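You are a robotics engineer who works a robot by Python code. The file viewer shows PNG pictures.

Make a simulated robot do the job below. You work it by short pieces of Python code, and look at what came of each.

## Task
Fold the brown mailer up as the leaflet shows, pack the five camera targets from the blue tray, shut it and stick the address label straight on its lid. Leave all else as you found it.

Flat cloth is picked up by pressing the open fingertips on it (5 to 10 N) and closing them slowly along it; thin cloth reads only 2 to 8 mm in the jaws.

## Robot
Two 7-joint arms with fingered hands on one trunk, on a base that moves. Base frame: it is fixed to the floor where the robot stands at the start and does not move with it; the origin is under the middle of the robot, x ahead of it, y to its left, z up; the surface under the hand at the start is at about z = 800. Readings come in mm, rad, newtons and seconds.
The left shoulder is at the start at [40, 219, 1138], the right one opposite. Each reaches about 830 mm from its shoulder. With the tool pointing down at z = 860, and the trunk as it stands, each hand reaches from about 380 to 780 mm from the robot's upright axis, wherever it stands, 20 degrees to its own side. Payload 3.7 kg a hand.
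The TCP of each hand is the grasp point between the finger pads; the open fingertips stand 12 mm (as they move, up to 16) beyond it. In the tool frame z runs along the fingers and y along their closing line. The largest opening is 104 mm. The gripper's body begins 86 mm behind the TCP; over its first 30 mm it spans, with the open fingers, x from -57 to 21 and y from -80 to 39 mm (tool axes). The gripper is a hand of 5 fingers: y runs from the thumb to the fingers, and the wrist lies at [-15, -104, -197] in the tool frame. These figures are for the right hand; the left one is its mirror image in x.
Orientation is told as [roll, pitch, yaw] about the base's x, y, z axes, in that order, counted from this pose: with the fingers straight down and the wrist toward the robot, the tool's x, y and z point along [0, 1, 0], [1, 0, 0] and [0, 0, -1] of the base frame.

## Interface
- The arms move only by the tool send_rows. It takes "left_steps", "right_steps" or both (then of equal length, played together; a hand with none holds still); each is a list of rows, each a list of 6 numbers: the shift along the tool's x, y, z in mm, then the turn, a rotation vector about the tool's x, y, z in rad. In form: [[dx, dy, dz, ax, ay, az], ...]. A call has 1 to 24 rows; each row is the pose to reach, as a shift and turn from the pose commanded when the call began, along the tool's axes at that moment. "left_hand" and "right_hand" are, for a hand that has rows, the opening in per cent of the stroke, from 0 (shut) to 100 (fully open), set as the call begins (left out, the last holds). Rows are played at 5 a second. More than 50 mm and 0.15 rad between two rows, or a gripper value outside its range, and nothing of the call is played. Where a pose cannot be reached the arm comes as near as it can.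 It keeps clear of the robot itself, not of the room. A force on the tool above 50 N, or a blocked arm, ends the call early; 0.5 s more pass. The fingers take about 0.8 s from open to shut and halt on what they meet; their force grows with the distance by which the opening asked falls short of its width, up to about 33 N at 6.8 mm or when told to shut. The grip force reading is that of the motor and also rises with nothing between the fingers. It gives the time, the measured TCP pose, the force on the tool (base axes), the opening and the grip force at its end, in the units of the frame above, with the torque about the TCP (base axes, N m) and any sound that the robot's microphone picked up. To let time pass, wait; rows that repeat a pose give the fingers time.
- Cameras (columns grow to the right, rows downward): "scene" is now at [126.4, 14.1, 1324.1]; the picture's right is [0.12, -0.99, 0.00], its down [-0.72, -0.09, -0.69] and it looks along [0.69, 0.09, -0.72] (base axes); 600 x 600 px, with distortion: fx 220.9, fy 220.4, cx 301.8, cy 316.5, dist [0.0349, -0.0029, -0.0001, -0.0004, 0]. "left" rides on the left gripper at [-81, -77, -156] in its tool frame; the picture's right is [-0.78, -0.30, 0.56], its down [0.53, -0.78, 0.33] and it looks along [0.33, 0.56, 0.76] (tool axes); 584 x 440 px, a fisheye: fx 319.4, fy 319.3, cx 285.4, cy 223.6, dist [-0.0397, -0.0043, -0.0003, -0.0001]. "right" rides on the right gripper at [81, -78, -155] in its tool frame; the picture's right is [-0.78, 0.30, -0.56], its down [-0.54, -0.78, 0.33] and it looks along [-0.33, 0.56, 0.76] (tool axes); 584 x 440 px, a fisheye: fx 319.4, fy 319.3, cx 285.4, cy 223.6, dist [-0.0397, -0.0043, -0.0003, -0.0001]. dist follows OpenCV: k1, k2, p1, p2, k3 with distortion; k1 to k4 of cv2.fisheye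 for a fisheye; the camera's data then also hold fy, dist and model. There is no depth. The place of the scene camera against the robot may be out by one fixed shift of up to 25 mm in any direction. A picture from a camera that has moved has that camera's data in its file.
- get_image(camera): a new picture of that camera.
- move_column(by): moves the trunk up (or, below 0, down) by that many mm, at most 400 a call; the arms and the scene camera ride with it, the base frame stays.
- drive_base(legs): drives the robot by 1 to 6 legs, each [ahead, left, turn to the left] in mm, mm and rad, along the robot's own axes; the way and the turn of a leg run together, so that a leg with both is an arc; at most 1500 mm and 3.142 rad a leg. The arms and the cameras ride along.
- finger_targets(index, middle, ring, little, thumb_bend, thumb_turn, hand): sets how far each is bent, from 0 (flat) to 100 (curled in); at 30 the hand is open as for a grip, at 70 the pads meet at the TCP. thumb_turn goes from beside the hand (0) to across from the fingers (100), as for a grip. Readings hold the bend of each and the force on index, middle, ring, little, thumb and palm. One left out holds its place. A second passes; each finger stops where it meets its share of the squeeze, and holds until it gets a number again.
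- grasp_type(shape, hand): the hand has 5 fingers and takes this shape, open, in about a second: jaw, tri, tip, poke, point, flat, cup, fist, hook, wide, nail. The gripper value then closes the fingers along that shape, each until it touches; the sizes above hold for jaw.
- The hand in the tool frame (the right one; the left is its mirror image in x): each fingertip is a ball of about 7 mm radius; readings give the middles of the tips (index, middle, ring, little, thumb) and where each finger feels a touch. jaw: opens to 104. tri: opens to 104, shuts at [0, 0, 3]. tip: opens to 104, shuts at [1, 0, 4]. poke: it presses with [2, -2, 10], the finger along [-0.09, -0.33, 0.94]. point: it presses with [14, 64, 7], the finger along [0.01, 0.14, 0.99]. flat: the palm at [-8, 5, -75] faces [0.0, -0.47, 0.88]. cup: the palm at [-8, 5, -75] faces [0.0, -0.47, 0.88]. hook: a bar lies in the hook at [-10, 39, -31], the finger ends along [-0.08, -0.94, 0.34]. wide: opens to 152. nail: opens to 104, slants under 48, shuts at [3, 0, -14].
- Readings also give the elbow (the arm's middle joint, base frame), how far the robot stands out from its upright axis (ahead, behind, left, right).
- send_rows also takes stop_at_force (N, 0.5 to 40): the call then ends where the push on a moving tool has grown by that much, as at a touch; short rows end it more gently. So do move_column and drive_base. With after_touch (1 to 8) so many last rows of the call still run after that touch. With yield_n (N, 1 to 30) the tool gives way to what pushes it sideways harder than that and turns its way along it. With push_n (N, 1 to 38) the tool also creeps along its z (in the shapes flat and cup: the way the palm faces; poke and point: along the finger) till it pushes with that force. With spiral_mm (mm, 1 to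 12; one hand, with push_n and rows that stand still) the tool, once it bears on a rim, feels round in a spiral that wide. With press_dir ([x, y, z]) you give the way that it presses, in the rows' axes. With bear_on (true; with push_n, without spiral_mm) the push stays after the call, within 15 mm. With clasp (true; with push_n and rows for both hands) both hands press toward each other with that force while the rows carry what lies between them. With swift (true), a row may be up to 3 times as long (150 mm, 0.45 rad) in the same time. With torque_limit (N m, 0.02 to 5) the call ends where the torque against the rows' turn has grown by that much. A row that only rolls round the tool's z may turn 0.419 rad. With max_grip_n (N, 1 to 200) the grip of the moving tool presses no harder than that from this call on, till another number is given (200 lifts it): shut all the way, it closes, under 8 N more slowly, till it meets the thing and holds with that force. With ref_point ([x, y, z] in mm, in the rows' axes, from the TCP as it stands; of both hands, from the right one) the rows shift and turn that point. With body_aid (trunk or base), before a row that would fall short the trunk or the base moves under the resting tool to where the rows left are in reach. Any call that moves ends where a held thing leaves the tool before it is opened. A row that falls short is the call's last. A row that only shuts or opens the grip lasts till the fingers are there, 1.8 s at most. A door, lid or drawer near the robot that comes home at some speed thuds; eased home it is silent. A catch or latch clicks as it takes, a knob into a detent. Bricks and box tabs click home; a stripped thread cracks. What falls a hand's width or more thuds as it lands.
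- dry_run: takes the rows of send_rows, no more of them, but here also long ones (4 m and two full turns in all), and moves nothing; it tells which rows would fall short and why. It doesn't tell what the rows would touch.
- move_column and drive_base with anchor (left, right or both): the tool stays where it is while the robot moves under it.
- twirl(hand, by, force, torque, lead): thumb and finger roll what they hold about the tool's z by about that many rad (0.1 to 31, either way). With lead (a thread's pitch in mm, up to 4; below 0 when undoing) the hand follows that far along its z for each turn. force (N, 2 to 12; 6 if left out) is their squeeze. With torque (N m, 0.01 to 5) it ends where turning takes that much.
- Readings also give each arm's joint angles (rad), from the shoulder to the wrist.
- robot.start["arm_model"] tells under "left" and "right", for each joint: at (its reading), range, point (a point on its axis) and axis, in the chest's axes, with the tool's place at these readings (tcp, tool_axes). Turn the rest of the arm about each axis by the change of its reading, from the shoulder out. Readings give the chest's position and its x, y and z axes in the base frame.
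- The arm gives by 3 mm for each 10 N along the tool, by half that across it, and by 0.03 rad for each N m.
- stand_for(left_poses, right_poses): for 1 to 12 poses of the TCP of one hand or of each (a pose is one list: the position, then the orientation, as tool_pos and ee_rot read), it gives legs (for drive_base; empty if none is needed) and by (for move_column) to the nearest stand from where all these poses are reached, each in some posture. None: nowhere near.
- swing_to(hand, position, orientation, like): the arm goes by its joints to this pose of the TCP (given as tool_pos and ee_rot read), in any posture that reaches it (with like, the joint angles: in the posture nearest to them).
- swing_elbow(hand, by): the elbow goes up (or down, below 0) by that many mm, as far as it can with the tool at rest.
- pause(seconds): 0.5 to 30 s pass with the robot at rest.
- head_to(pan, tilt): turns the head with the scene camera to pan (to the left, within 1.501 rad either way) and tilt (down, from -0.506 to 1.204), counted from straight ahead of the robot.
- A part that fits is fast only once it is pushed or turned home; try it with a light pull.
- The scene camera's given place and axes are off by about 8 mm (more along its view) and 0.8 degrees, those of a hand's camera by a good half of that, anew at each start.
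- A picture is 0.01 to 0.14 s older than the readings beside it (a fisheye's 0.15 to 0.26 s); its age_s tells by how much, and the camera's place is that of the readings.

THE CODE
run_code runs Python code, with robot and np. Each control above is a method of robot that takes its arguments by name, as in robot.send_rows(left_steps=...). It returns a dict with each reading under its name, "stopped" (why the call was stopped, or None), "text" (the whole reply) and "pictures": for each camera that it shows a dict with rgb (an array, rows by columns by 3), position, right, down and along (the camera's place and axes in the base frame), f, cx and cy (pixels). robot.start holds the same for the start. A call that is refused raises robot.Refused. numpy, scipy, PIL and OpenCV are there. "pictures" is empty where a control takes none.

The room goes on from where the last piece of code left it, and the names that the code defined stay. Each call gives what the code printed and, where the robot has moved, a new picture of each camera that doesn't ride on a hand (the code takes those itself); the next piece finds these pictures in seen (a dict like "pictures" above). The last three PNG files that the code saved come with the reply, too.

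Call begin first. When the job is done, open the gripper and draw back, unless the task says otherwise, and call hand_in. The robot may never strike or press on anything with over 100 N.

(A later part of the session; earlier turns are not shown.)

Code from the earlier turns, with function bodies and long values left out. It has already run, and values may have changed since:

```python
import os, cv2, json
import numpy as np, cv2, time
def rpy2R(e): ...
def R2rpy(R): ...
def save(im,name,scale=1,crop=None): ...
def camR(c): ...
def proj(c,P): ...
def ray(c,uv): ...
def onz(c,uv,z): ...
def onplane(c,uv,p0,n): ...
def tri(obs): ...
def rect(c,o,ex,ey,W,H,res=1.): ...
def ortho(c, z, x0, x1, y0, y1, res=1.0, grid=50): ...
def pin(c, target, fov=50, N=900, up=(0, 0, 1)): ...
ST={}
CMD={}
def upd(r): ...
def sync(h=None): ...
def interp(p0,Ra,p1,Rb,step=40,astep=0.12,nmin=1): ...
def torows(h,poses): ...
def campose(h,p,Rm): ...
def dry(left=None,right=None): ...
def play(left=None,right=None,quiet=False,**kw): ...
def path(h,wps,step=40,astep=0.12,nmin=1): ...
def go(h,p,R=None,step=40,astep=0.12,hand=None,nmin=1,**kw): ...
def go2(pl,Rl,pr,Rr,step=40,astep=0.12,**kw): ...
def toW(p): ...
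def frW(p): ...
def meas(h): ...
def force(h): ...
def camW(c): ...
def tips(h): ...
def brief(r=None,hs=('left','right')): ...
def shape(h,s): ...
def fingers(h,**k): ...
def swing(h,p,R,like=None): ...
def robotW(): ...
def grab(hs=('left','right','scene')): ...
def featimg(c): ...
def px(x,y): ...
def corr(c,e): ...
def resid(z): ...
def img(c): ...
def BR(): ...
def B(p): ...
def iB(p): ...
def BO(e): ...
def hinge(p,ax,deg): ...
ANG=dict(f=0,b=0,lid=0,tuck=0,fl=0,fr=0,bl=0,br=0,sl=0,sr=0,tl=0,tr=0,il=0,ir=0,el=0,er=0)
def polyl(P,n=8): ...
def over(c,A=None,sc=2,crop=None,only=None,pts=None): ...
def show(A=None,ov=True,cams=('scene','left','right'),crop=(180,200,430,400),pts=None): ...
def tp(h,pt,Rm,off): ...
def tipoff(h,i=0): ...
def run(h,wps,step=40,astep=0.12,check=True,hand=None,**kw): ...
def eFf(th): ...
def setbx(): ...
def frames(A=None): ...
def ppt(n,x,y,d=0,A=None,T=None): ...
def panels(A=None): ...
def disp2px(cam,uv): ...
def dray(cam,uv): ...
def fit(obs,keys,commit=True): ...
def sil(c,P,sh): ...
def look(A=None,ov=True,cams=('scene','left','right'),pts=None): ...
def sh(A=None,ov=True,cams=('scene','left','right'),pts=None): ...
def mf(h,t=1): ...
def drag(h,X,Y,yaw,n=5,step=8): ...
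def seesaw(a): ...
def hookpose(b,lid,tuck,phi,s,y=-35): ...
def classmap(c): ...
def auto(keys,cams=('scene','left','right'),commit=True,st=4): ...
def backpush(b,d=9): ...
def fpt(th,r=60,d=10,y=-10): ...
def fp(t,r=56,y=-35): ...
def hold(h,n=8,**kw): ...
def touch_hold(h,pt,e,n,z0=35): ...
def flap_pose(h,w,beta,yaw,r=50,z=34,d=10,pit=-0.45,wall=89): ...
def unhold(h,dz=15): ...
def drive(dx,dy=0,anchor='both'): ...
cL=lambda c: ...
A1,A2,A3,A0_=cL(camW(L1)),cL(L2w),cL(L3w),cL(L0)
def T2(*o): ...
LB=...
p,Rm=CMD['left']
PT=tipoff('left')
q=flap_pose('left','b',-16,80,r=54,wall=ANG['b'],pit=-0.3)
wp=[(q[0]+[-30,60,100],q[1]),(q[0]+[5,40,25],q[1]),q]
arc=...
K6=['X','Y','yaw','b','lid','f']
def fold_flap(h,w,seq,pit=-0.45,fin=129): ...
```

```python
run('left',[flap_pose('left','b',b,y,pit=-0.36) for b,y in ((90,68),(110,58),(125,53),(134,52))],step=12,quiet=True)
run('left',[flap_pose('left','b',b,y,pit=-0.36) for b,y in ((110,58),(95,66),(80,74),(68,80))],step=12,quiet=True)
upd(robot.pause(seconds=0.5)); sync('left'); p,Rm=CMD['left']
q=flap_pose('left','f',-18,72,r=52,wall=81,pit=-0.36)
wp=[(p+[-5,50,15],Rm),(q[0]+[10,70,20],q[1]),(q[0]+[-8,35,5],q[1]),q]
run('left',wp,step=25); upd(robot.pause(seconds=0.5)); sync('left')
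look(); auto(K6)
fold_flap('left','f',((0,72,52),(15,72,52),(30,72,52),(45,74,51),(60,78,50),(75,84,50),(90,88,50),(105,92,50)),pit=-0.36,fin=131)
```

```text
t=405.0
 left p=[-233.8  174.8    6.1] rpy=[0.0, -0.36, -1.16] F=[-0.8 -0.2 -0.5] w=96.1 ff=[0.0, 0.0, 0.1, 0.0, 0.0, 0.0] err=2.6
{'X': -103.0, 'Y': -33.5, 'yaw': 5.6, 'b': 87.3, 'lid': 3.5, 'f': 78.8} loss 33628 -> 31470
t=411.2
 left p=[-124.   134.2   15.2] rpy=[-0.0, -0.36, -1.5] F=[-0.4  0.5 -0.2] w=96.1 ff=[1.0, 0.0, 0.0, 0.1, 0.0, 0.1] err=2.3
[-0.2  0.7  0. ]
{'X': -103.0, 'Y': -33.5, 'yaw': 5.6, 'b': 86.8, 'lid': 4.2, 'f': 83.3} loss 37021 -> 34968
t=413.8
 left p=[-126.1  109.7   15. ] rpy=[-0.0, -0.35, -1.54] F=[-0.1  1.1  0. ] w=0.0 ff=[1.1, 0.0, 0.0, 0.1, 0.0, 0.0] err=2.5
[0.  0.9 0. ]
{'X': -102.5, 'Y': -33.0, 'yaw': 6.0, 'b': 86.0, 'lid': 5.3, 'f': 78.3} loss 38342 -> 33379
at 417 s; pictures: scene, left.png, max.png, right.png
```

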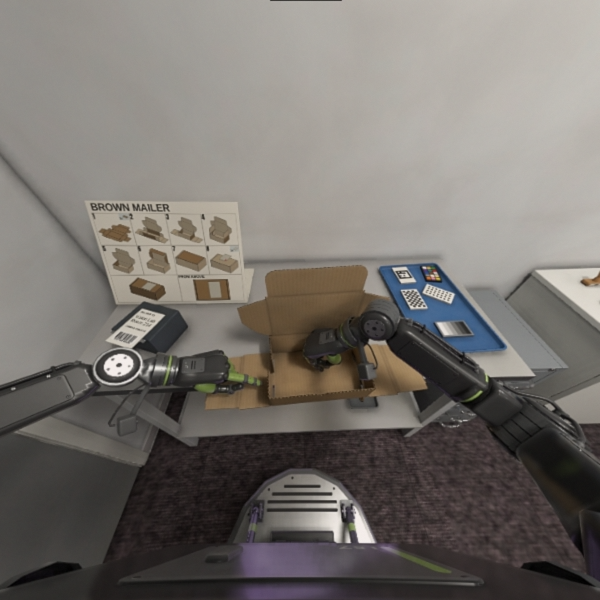

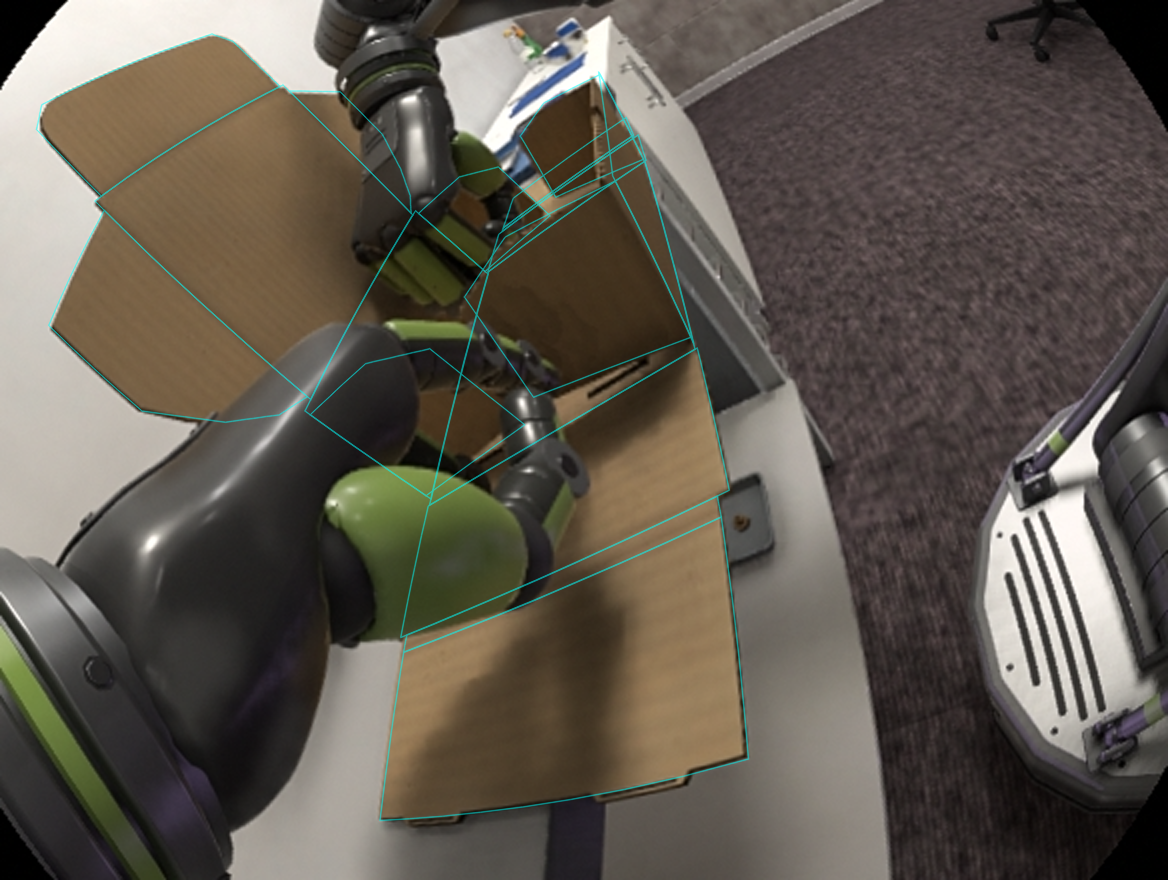

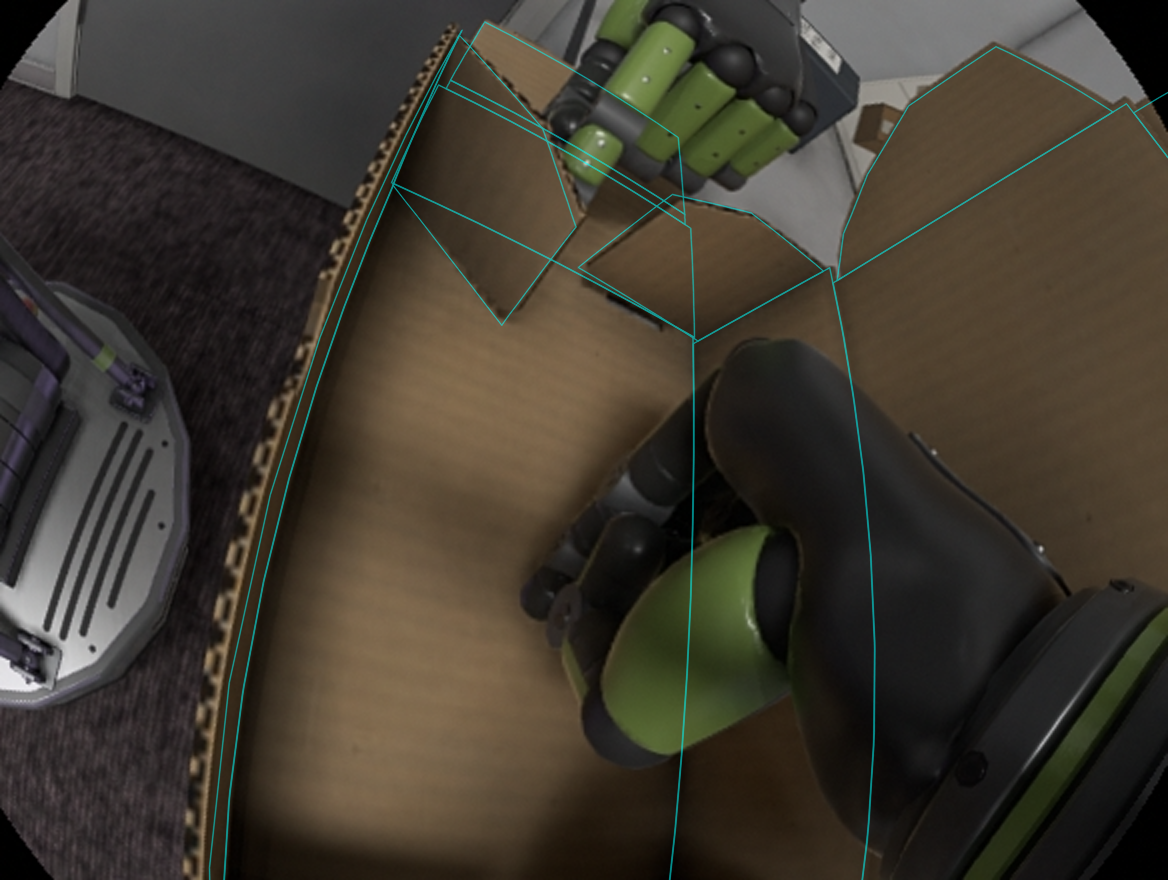

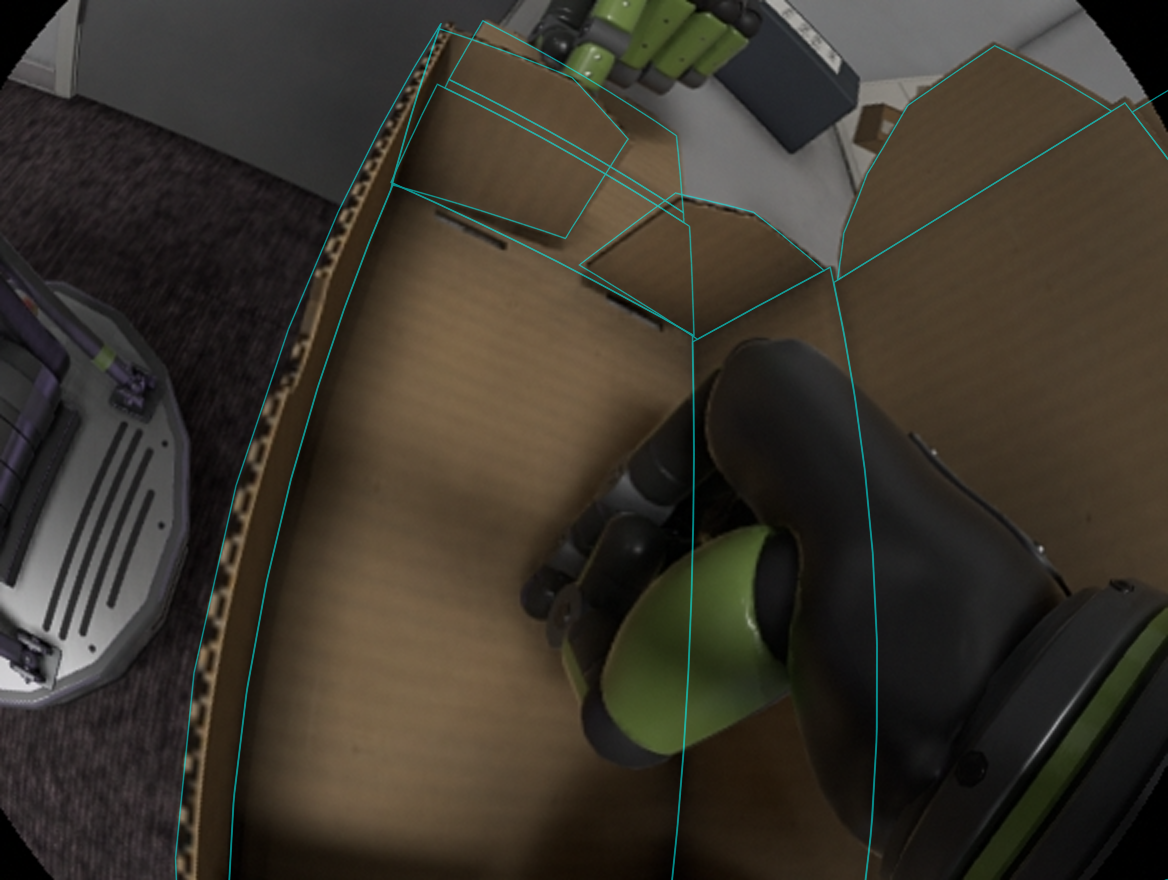

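```python
sync(); p,Rm=CMD['left']
unhold('right',8)
touch_hold('right',(8,-42),[0,0,1.3],20,z0=22)
look(); auto(K6); sync('left')
def fpl(t,y=85): return tp('left',fpt(t,r=56,y=y,d=10),BO([0,-0.4,-0.95]),PT)
q=fpl(60)
run('left',[(p+[0,40,10],Rm),(fpl(50,190)[0],q[1]),fpl(55,110),q],step=25,quiet=True); upd(robot.pause(seconds=0.5)); sync('left')
run('left',[fpl(t) for t in (75,85,92,97)],step=6,stop_at_force=5); print(mf('left',4))
look(); auto(K6,commit=False)
run('left',[fpl(t) for t in (85,70,58)],step=10,quiet=True)
look(); auto(K6); sh()
```

```text
STOPPED: stopped in row 2 (right hand): the force on the tool changed by as much as was asked; the commanded pose now lies on the row's line, as far along as the tool got
t=421.1
 right p=[-88.7 -76.   12.6] rpy=[-0.01, -0.01, 1.4] F=[ 0.8  2.7 17.6] w=0.1 ff=[18.1, 0.0, 0.1, 0.0, 0.0, 0.0] err=0.0
{'X': -103.0, 'Y': -34.0, 'yaw': 5.8, 'b': 87.2, 'lid': 3.5, 'f': 79.3} loss 33988 -> 33589
Traceback (most recent call last):
  File "code50", line 7, in <module>
    run('left',[(p+[0,40,10],Rm),(fpl(50,190)[0],q[1]),fpl(55,110),q],step=25,quiet=True); upd(robot.pause(seconds=0.5)); sync('left')
    ~~~^^^^^^^^^^^^^^^^^^^^^^^^^^^^^^^^^^^^^^^^^^^^^^^^^^^^^^^^^^^^^^^^^^^^^^^^^^^^^^^^^^
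Exception: left hand would fall short: row 8, 9, 10, 11, 12, 13 (row 8: joint 4 at its end (1 is at the shoulder); short by 5.0 mm and 0.0 rad; the last pose is in reach with the trunk moved by 50.0 mm; with body_aid the robot looks for a place from which the rows are in reach)
at 421 s; pictures: scene, scene.png, left.png, right.png
```

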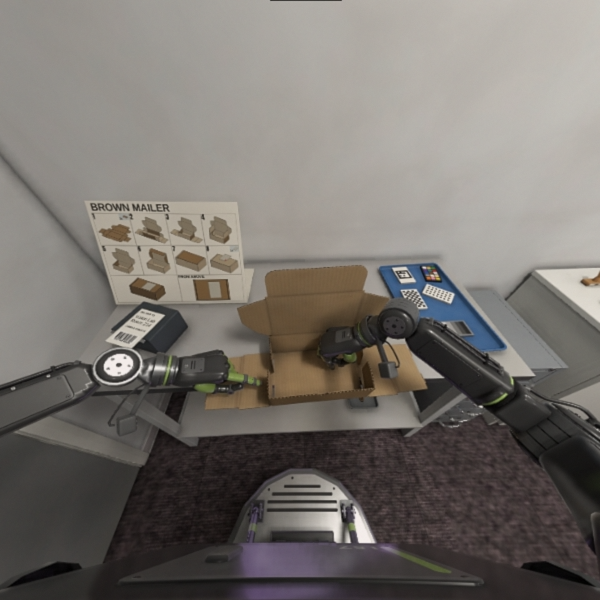

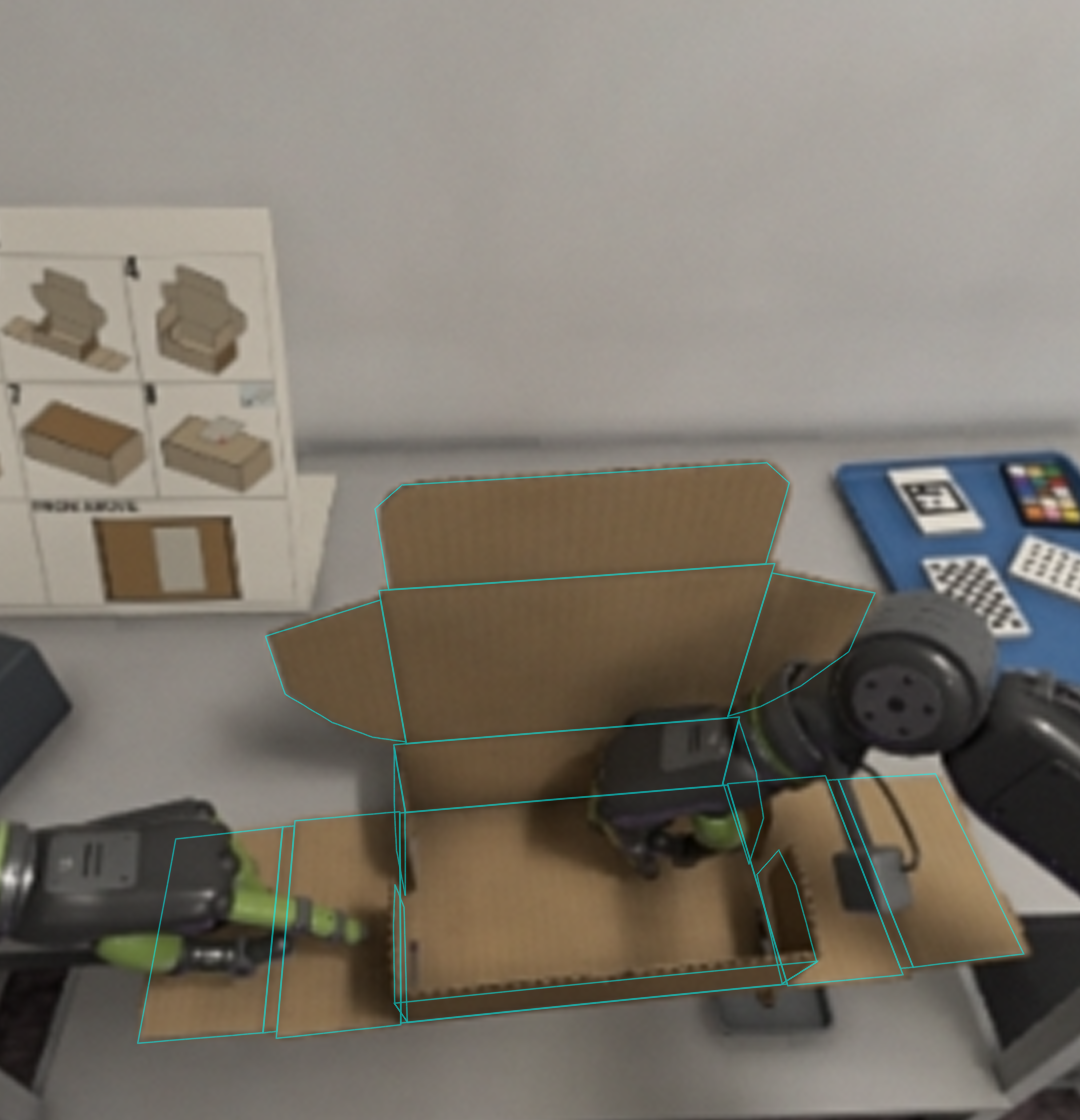

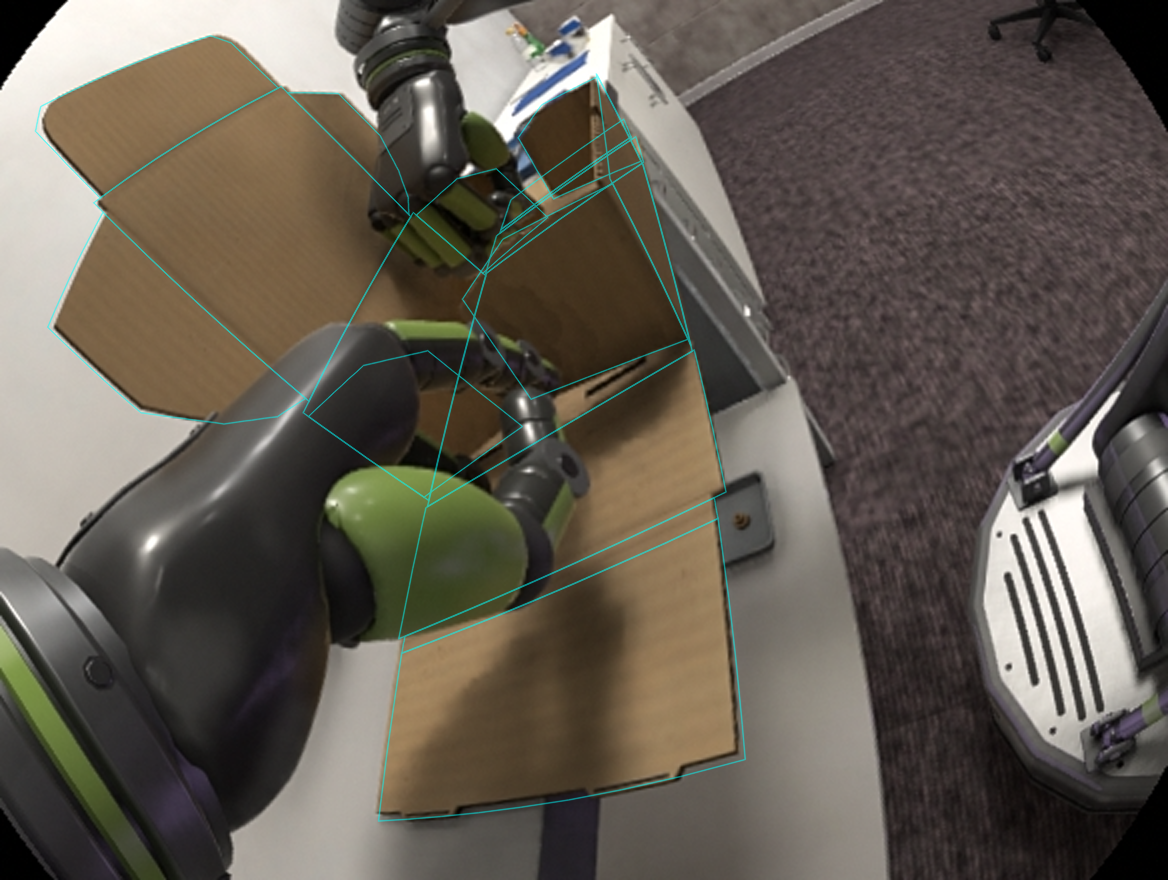

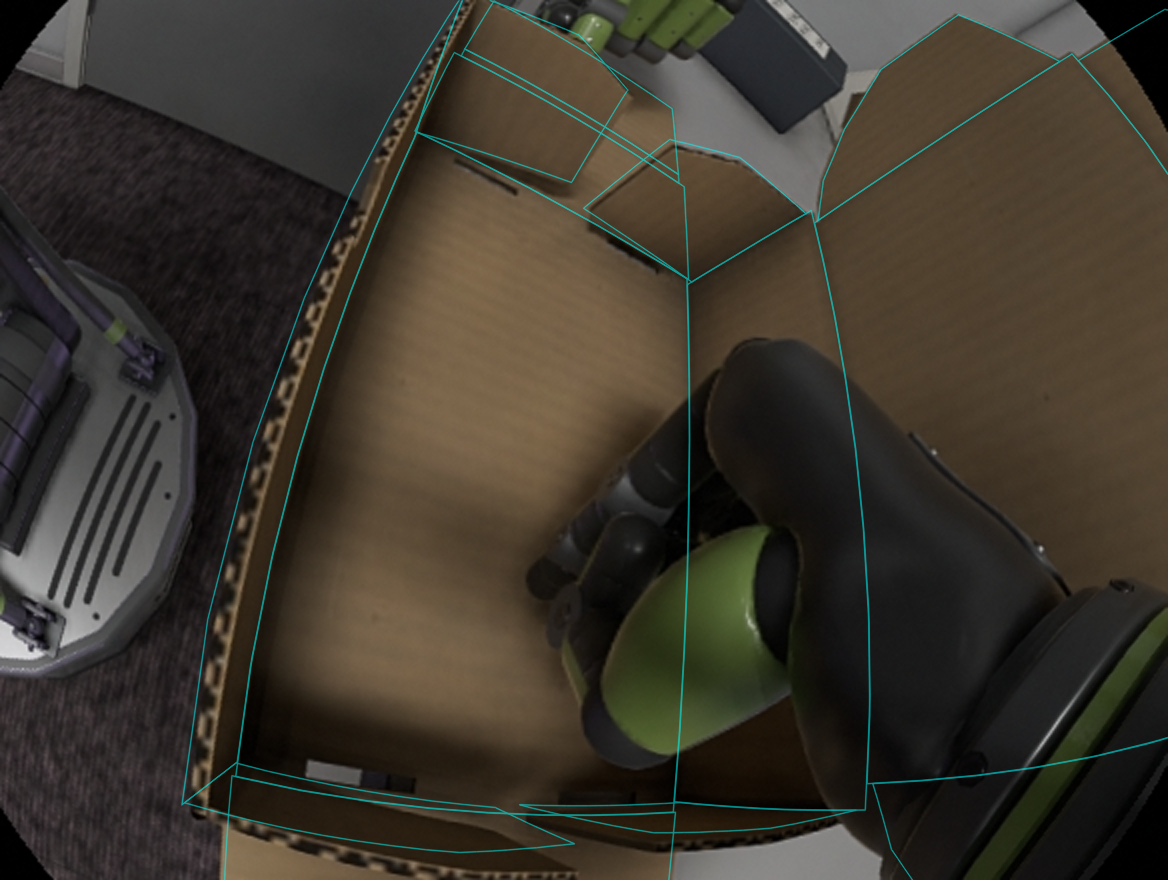

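```python
unhold('right',12); drive(-90)
touch_hold('right',(8,-42),[0,0,1.3],20,z0=22)
look(); auto(K6); sync('left'); p,Rm=CMD['left']
q=fpl(60)
run('left',[(p+[0,40,10],Rm),(fpl(50,190)[0],q[1]),fpl(55,110),q],step=25,quiet=True); upd(robot.pause(seconds=0.5)); sync('left')
run('left',[fpl(t) for t in (75,85,92,97)],step=6,stop_at_force=5); print(mf('left',4))
look(); auto(K6,commit=False)
run('left',[fpl(t) for t in (85,70,58)],step=10,quiet=True)
look(); auto(K6); sh()
```

```text
None [-578.6    0.6    0. ]
STOPPED: stopped in row 3 (right hand): the force on the tool changed by as much as was asked; the commanded pose now lies on the row's line, as far along as the tool got
t=428.3
 right p=[-89.5 -73.   14.5] rpy=[-0.01, -0.01, 1.4] F=[-1.6 -1.2 21.2] w=0.1 ff=[20.9, 0.0, 0.0, 0.1, 0.1, 0.0] err=0.0
{'X': -103.5, 'Y': -33.5, 'yaw': 5.4, 'b': 88.2, 'lid': 2.1, 'f': 79.8} loss 40508 -> 40385
t=435.4
 left p=[-215.3   97.3   35.4] rpy=[0.0, -0.4, -0.86] F=[-2.7  1.9  1.2] w=96.4 ff=[2.7, 0.1, 0.0, 0.1, 0.1, 0.1] err=1.2
[-4.1  0.7 -0.2]
{'X': -103.0, 'Y': -34.0, 'yaw': 5.4, 'b': 84.5, 'lid': 7.0, 'f': 91.5} loss 40536 -> 37164
{'X': -104.0, 'Y': -37.5, 'yaw': 5.4, 'b': 86.2, 'lid': 4.9, 'f': 83.0} loss 38535 -> 36641
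at 441 s; pictures: scene, scene.png, left.png, right.png
```

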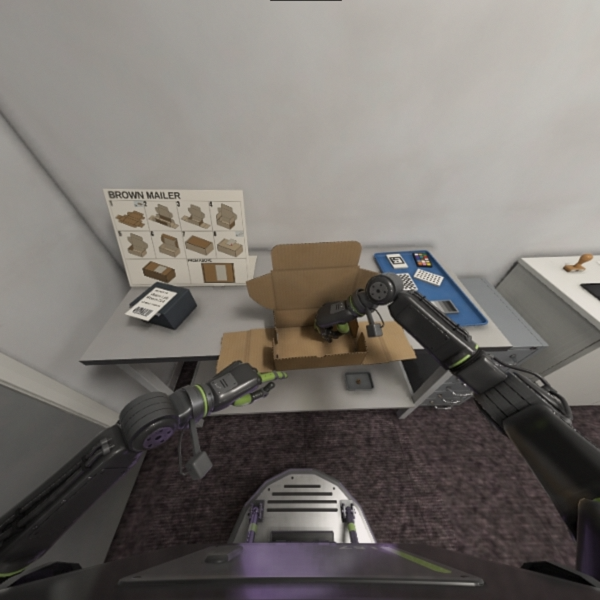

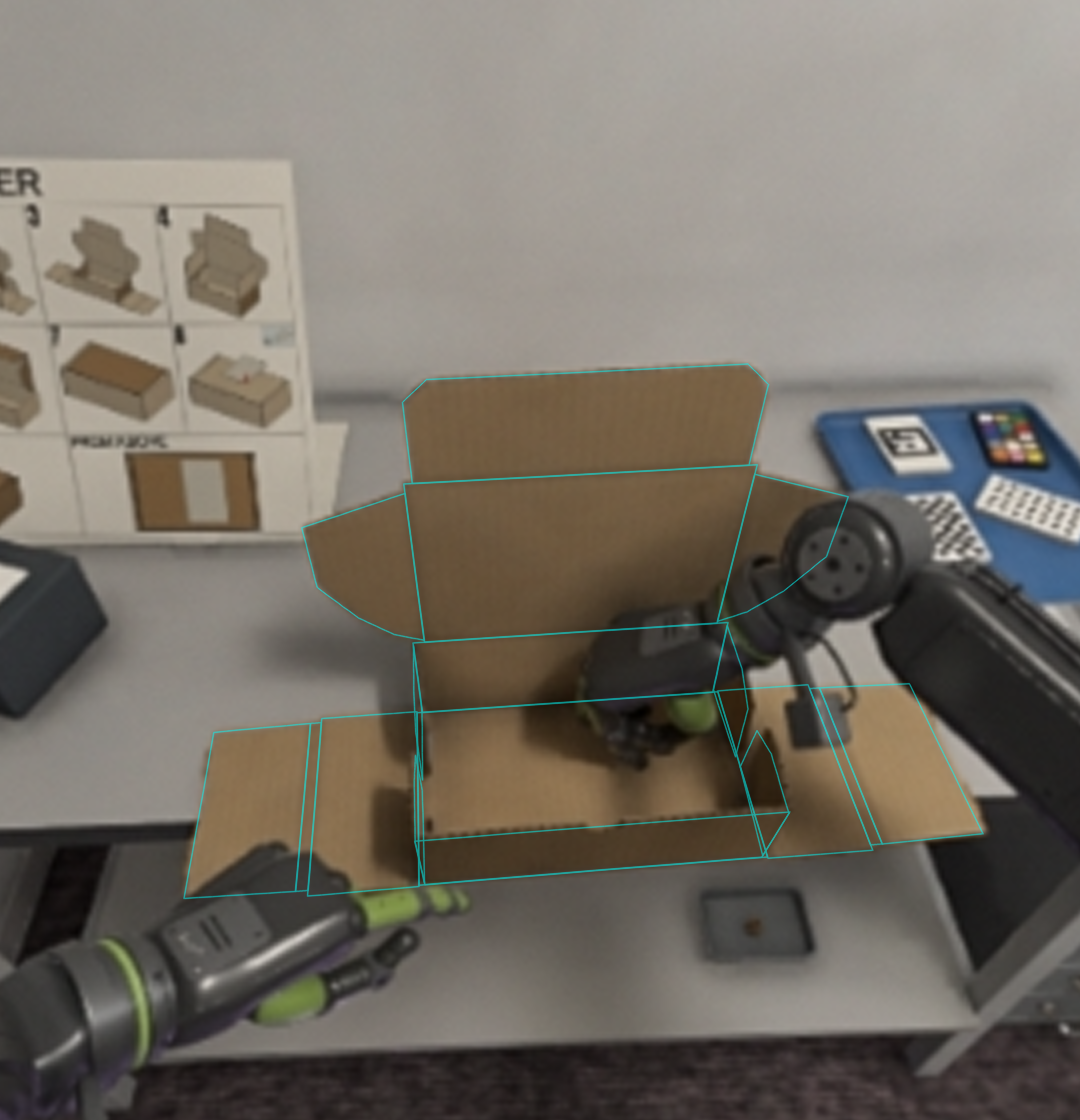

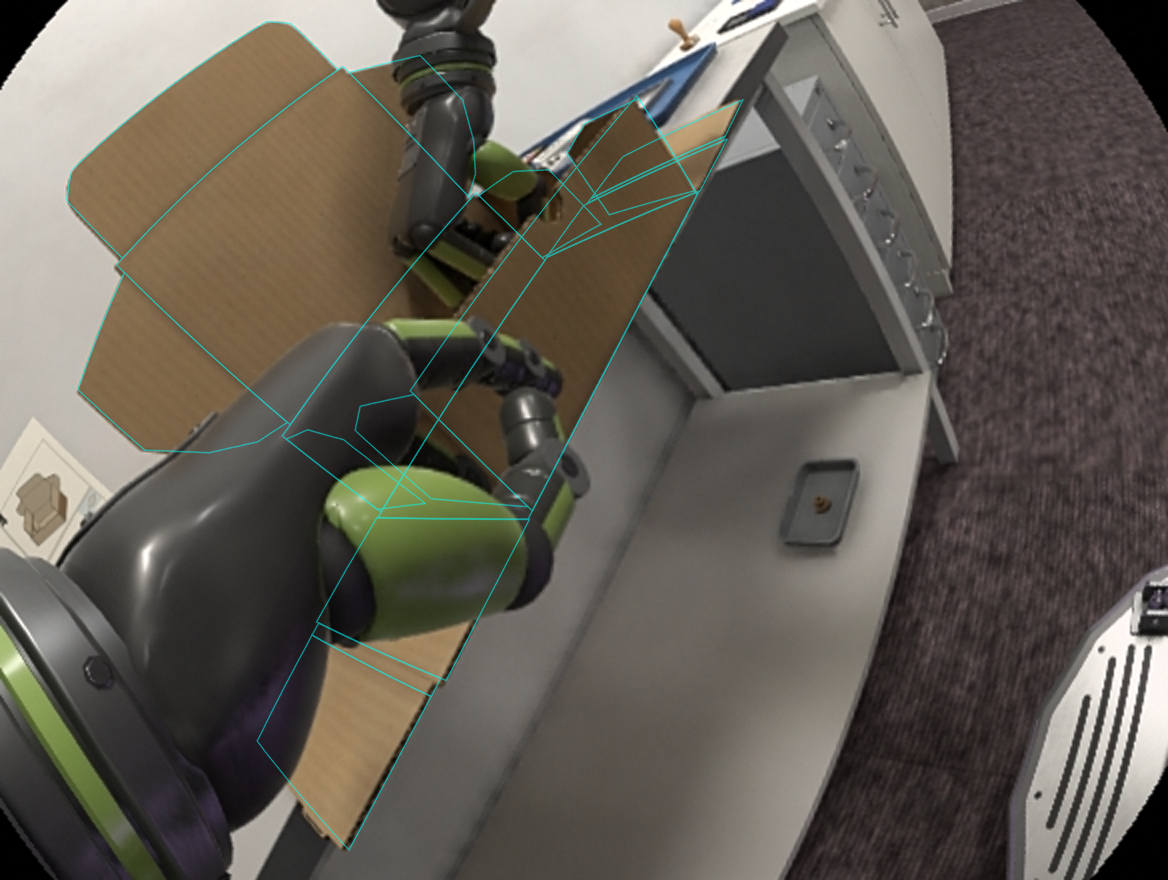

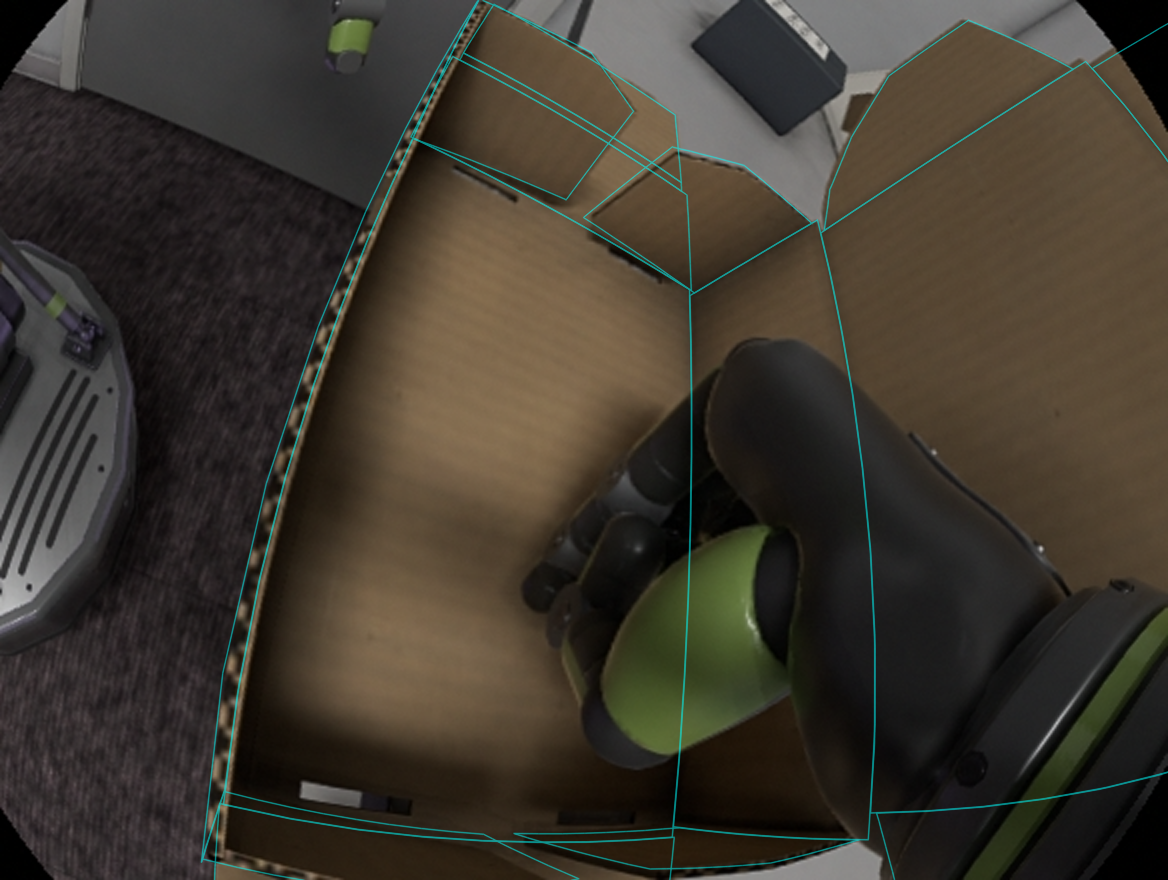

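```python
ANG.update(f=84,b=87,lid=4,X=-103.5); setbx()
def side_pose(h,th,t1,t2,pit,yaw,x,Y=254,d=10):
    s=1 if h=='left' else -1; k=h[0]
    P=ppt('i'+k,x,s*Y,-d,{'s'+k:th,'t'+k:t1,'i'+k:t2})
    return tp(h,P,BO([0,pit,-s*np.radians(yaw)]),PT)
sync('left'); p,Rm=CMD['left']
R1=BO([0,-0.9,-np.radians(50)])
wp=[tp('left',B([-125,200,40]),BO([0,-0.6,-0.9]),PT),tp('left',B([-105,290,10]),R1,PT),tp('left',B([-90,290,-28]),R1,PT),tp('left',B([-52,254,-28]),R1,PT)]
run('left',wp[:3],step=25,quiet=True); upd(robot.pause(seconds=0.5)); sync('left')
run('left',wp[3:],step=10,stop_at_force=3)
seq=[side_pose('left',*a) for a in ((0,0,0,-0.9,50,-52),(8,1,1,-0.9,50,-52),(16,3,2,-0.9,50,-52),(26,4,3,-0.85,52,-50),(38,4,3,-0.75,56,-47),(50,4,3,-0.65,62,-42),(60,4,3,-0.55,68,-36))]
run('left',seq,step=12,stop_at_force=7); print(mf('left'))
ANG.update(sl=60,tl=4,il=3); look(); auto(['X','Y','yaw','sl','tl']); sh()
```

```text
t=447.7
 left p=[-197.7  247.8  -77.3] rpy=[0.0, -0.9, -0.78] F=[ 0.6 -0.4  0.6] w=0.2 ff=[0.0, 0.1, 0.0, 0.0, 0.0, 0.0] err=0.6
t=455.4
 left p=[-168.9  200.4   87.4] rpy=[-0.0, -0.55, -1.09] F=[-0.6  0.8  0.2] w=0.2 ff=[0.9, 0.1, 0.0, 0.0, 0.0, 0.0] err=1.1
[-0.1  0.7 -0.4]
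{'X': -106.0, 'Y': -41.5, 'yaw': 5.6, 'sl': 56.0, 'tl': 8.0} loss 39523 -> 37013
at 456 s; pictures: scene, scene.png, left.png, right.png
```

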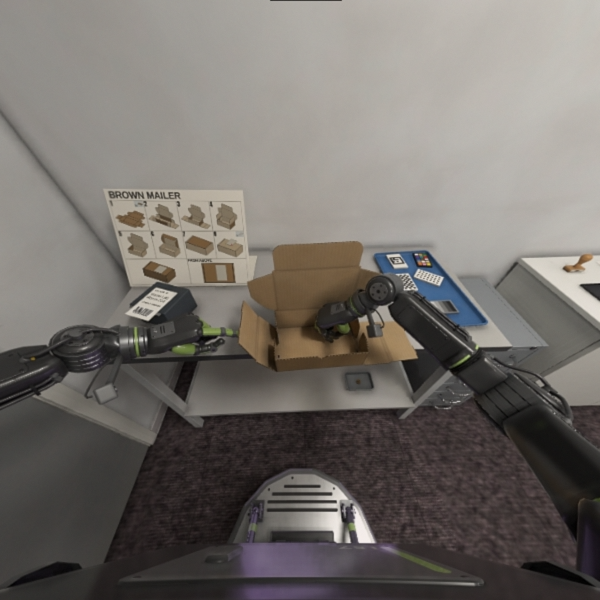

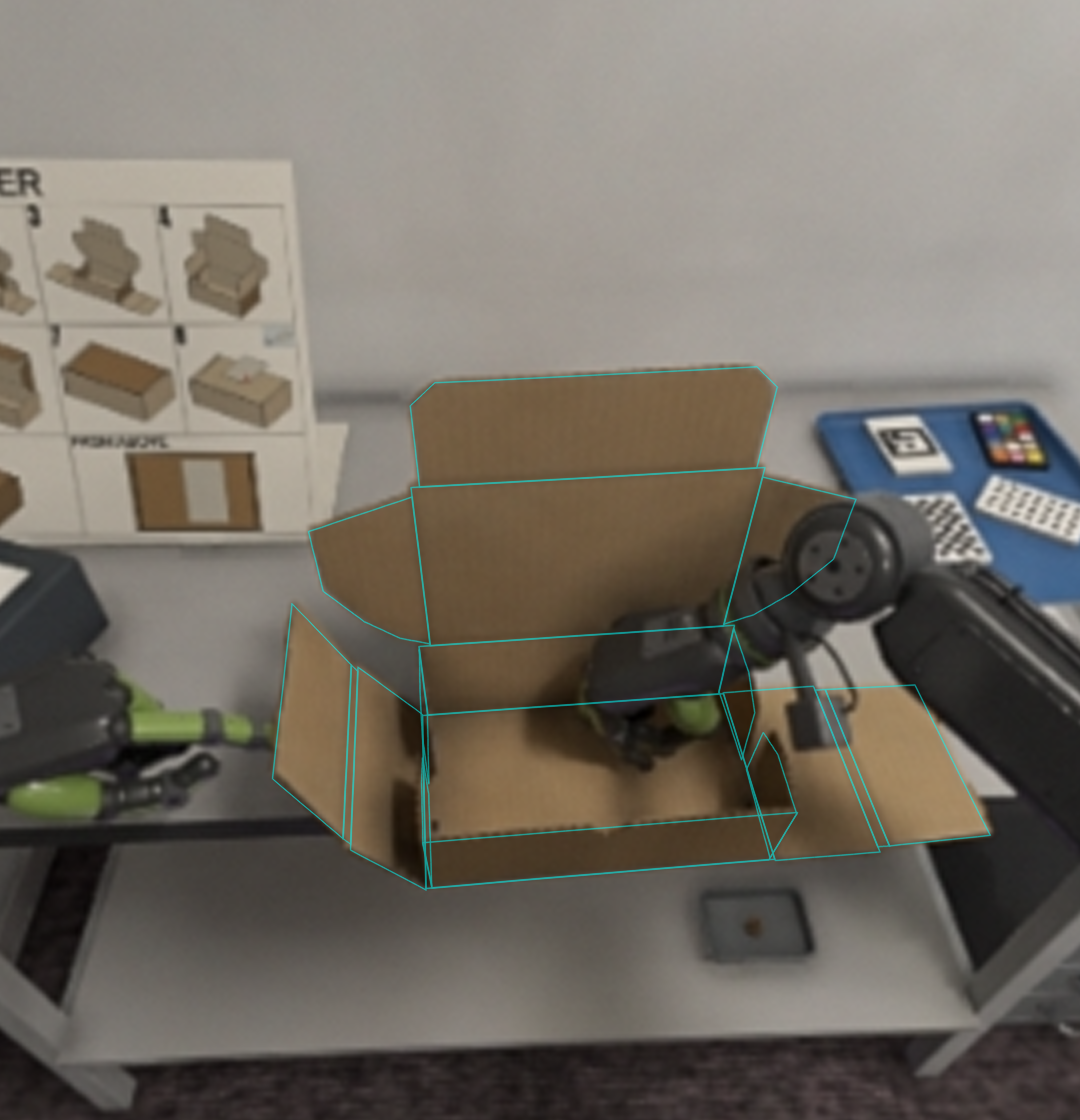

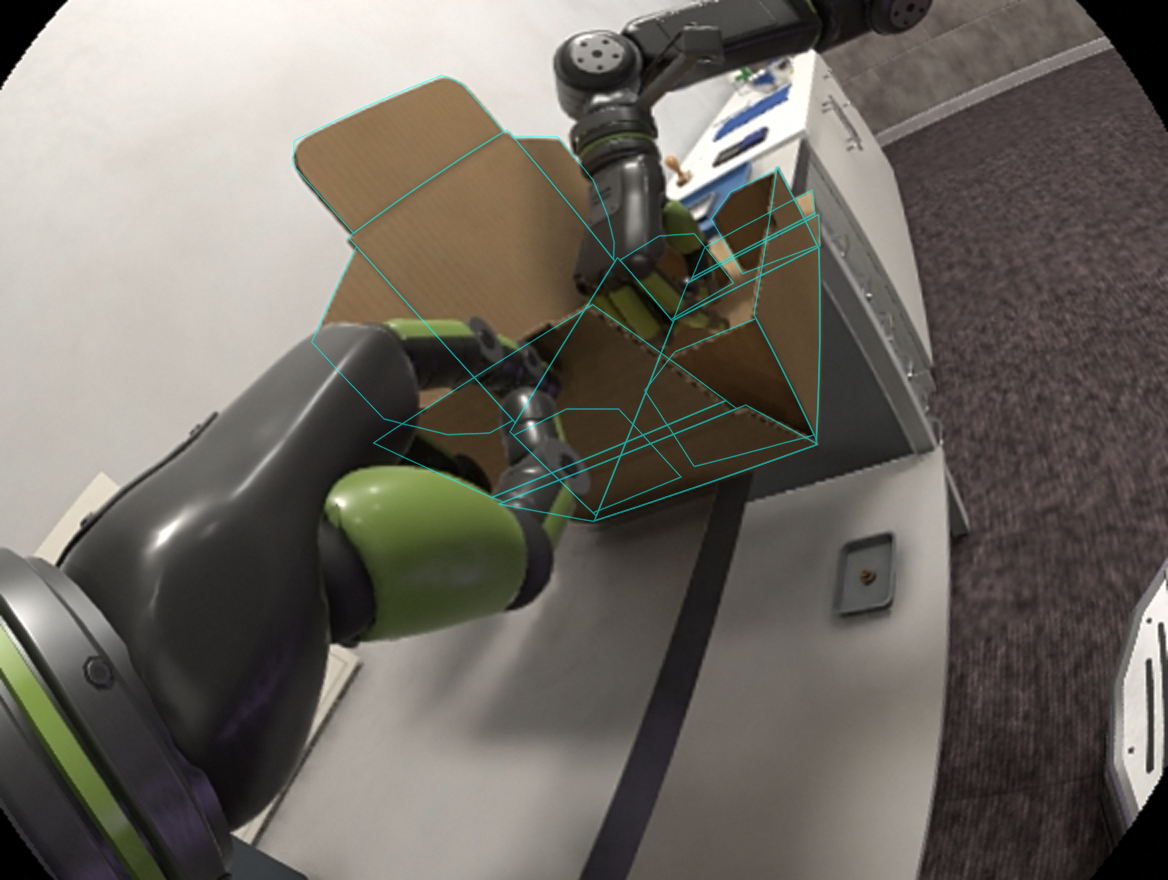

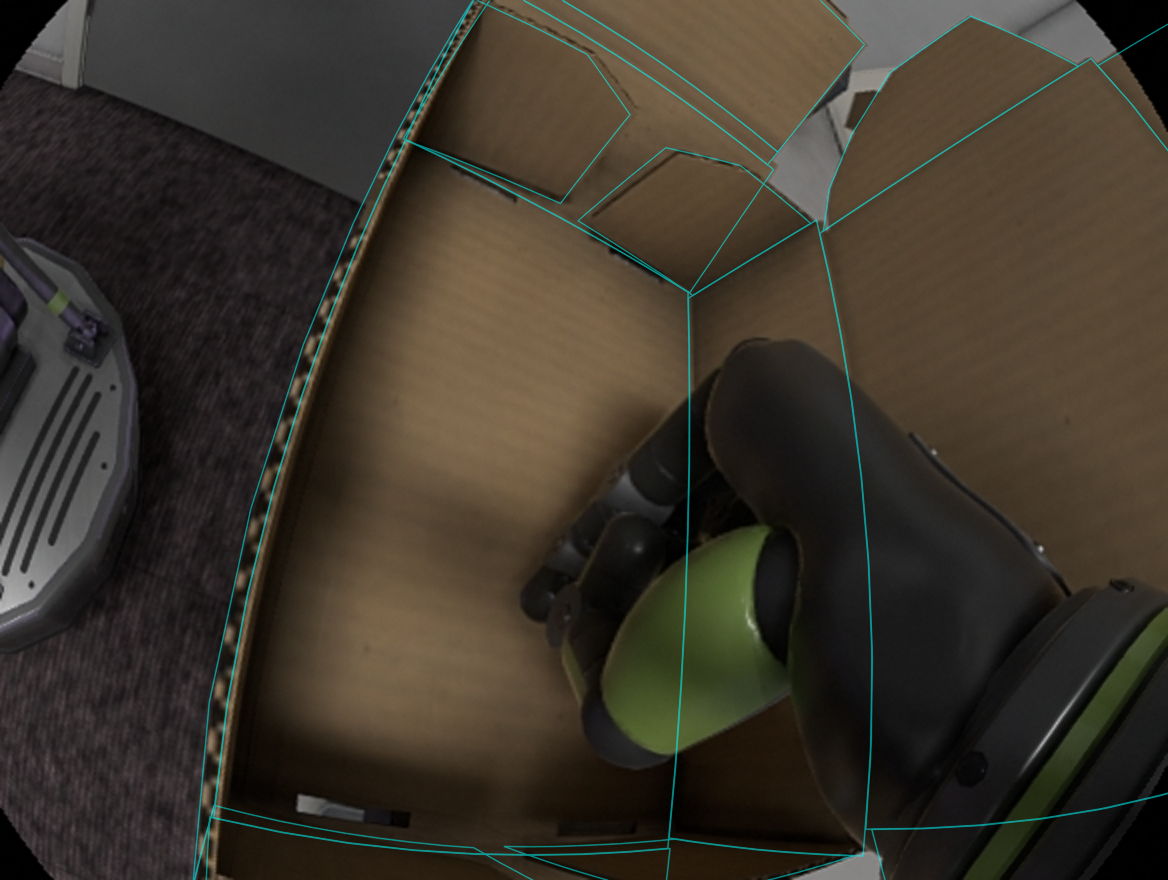

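```python
seq=[side_pose('left',*a) for a in ((70,4,3,-0.5,72,-28),(80,4,3,-0.45,76,-22),(90,4,3,-0.45,78,-18),(91,18,6,-0.45,78,-16),(91,32,8,-0.42,78,-15))]
run('left',seq,step=10,stop_at_force=9); print(mf('left'))
ANG.update(sl=90,tl=32,il=8); look(); auto(['X','Y','yaw','sl','tl','il']); sh()
```

```text
t=461.6
 left p=[-131.3   96.8  103.3] rpy=[0.0, -0.43, -1.27] F=[-0.9  2.   0.5] w=0.2 ff=[1.9, 0.0, 0.1, 0.1, 0.0, 0.0] err=3.0
[0.  1.4 0.4]
{'X': -105.5, 'Y': -41.0, 'yaw': 5.5, 'sl': 90.0, 'tl': 26.0, 'il': 12.0} loss 39424 -> 39236
at 463 s; pictures: scene, scene.png, left.png, right.png
```

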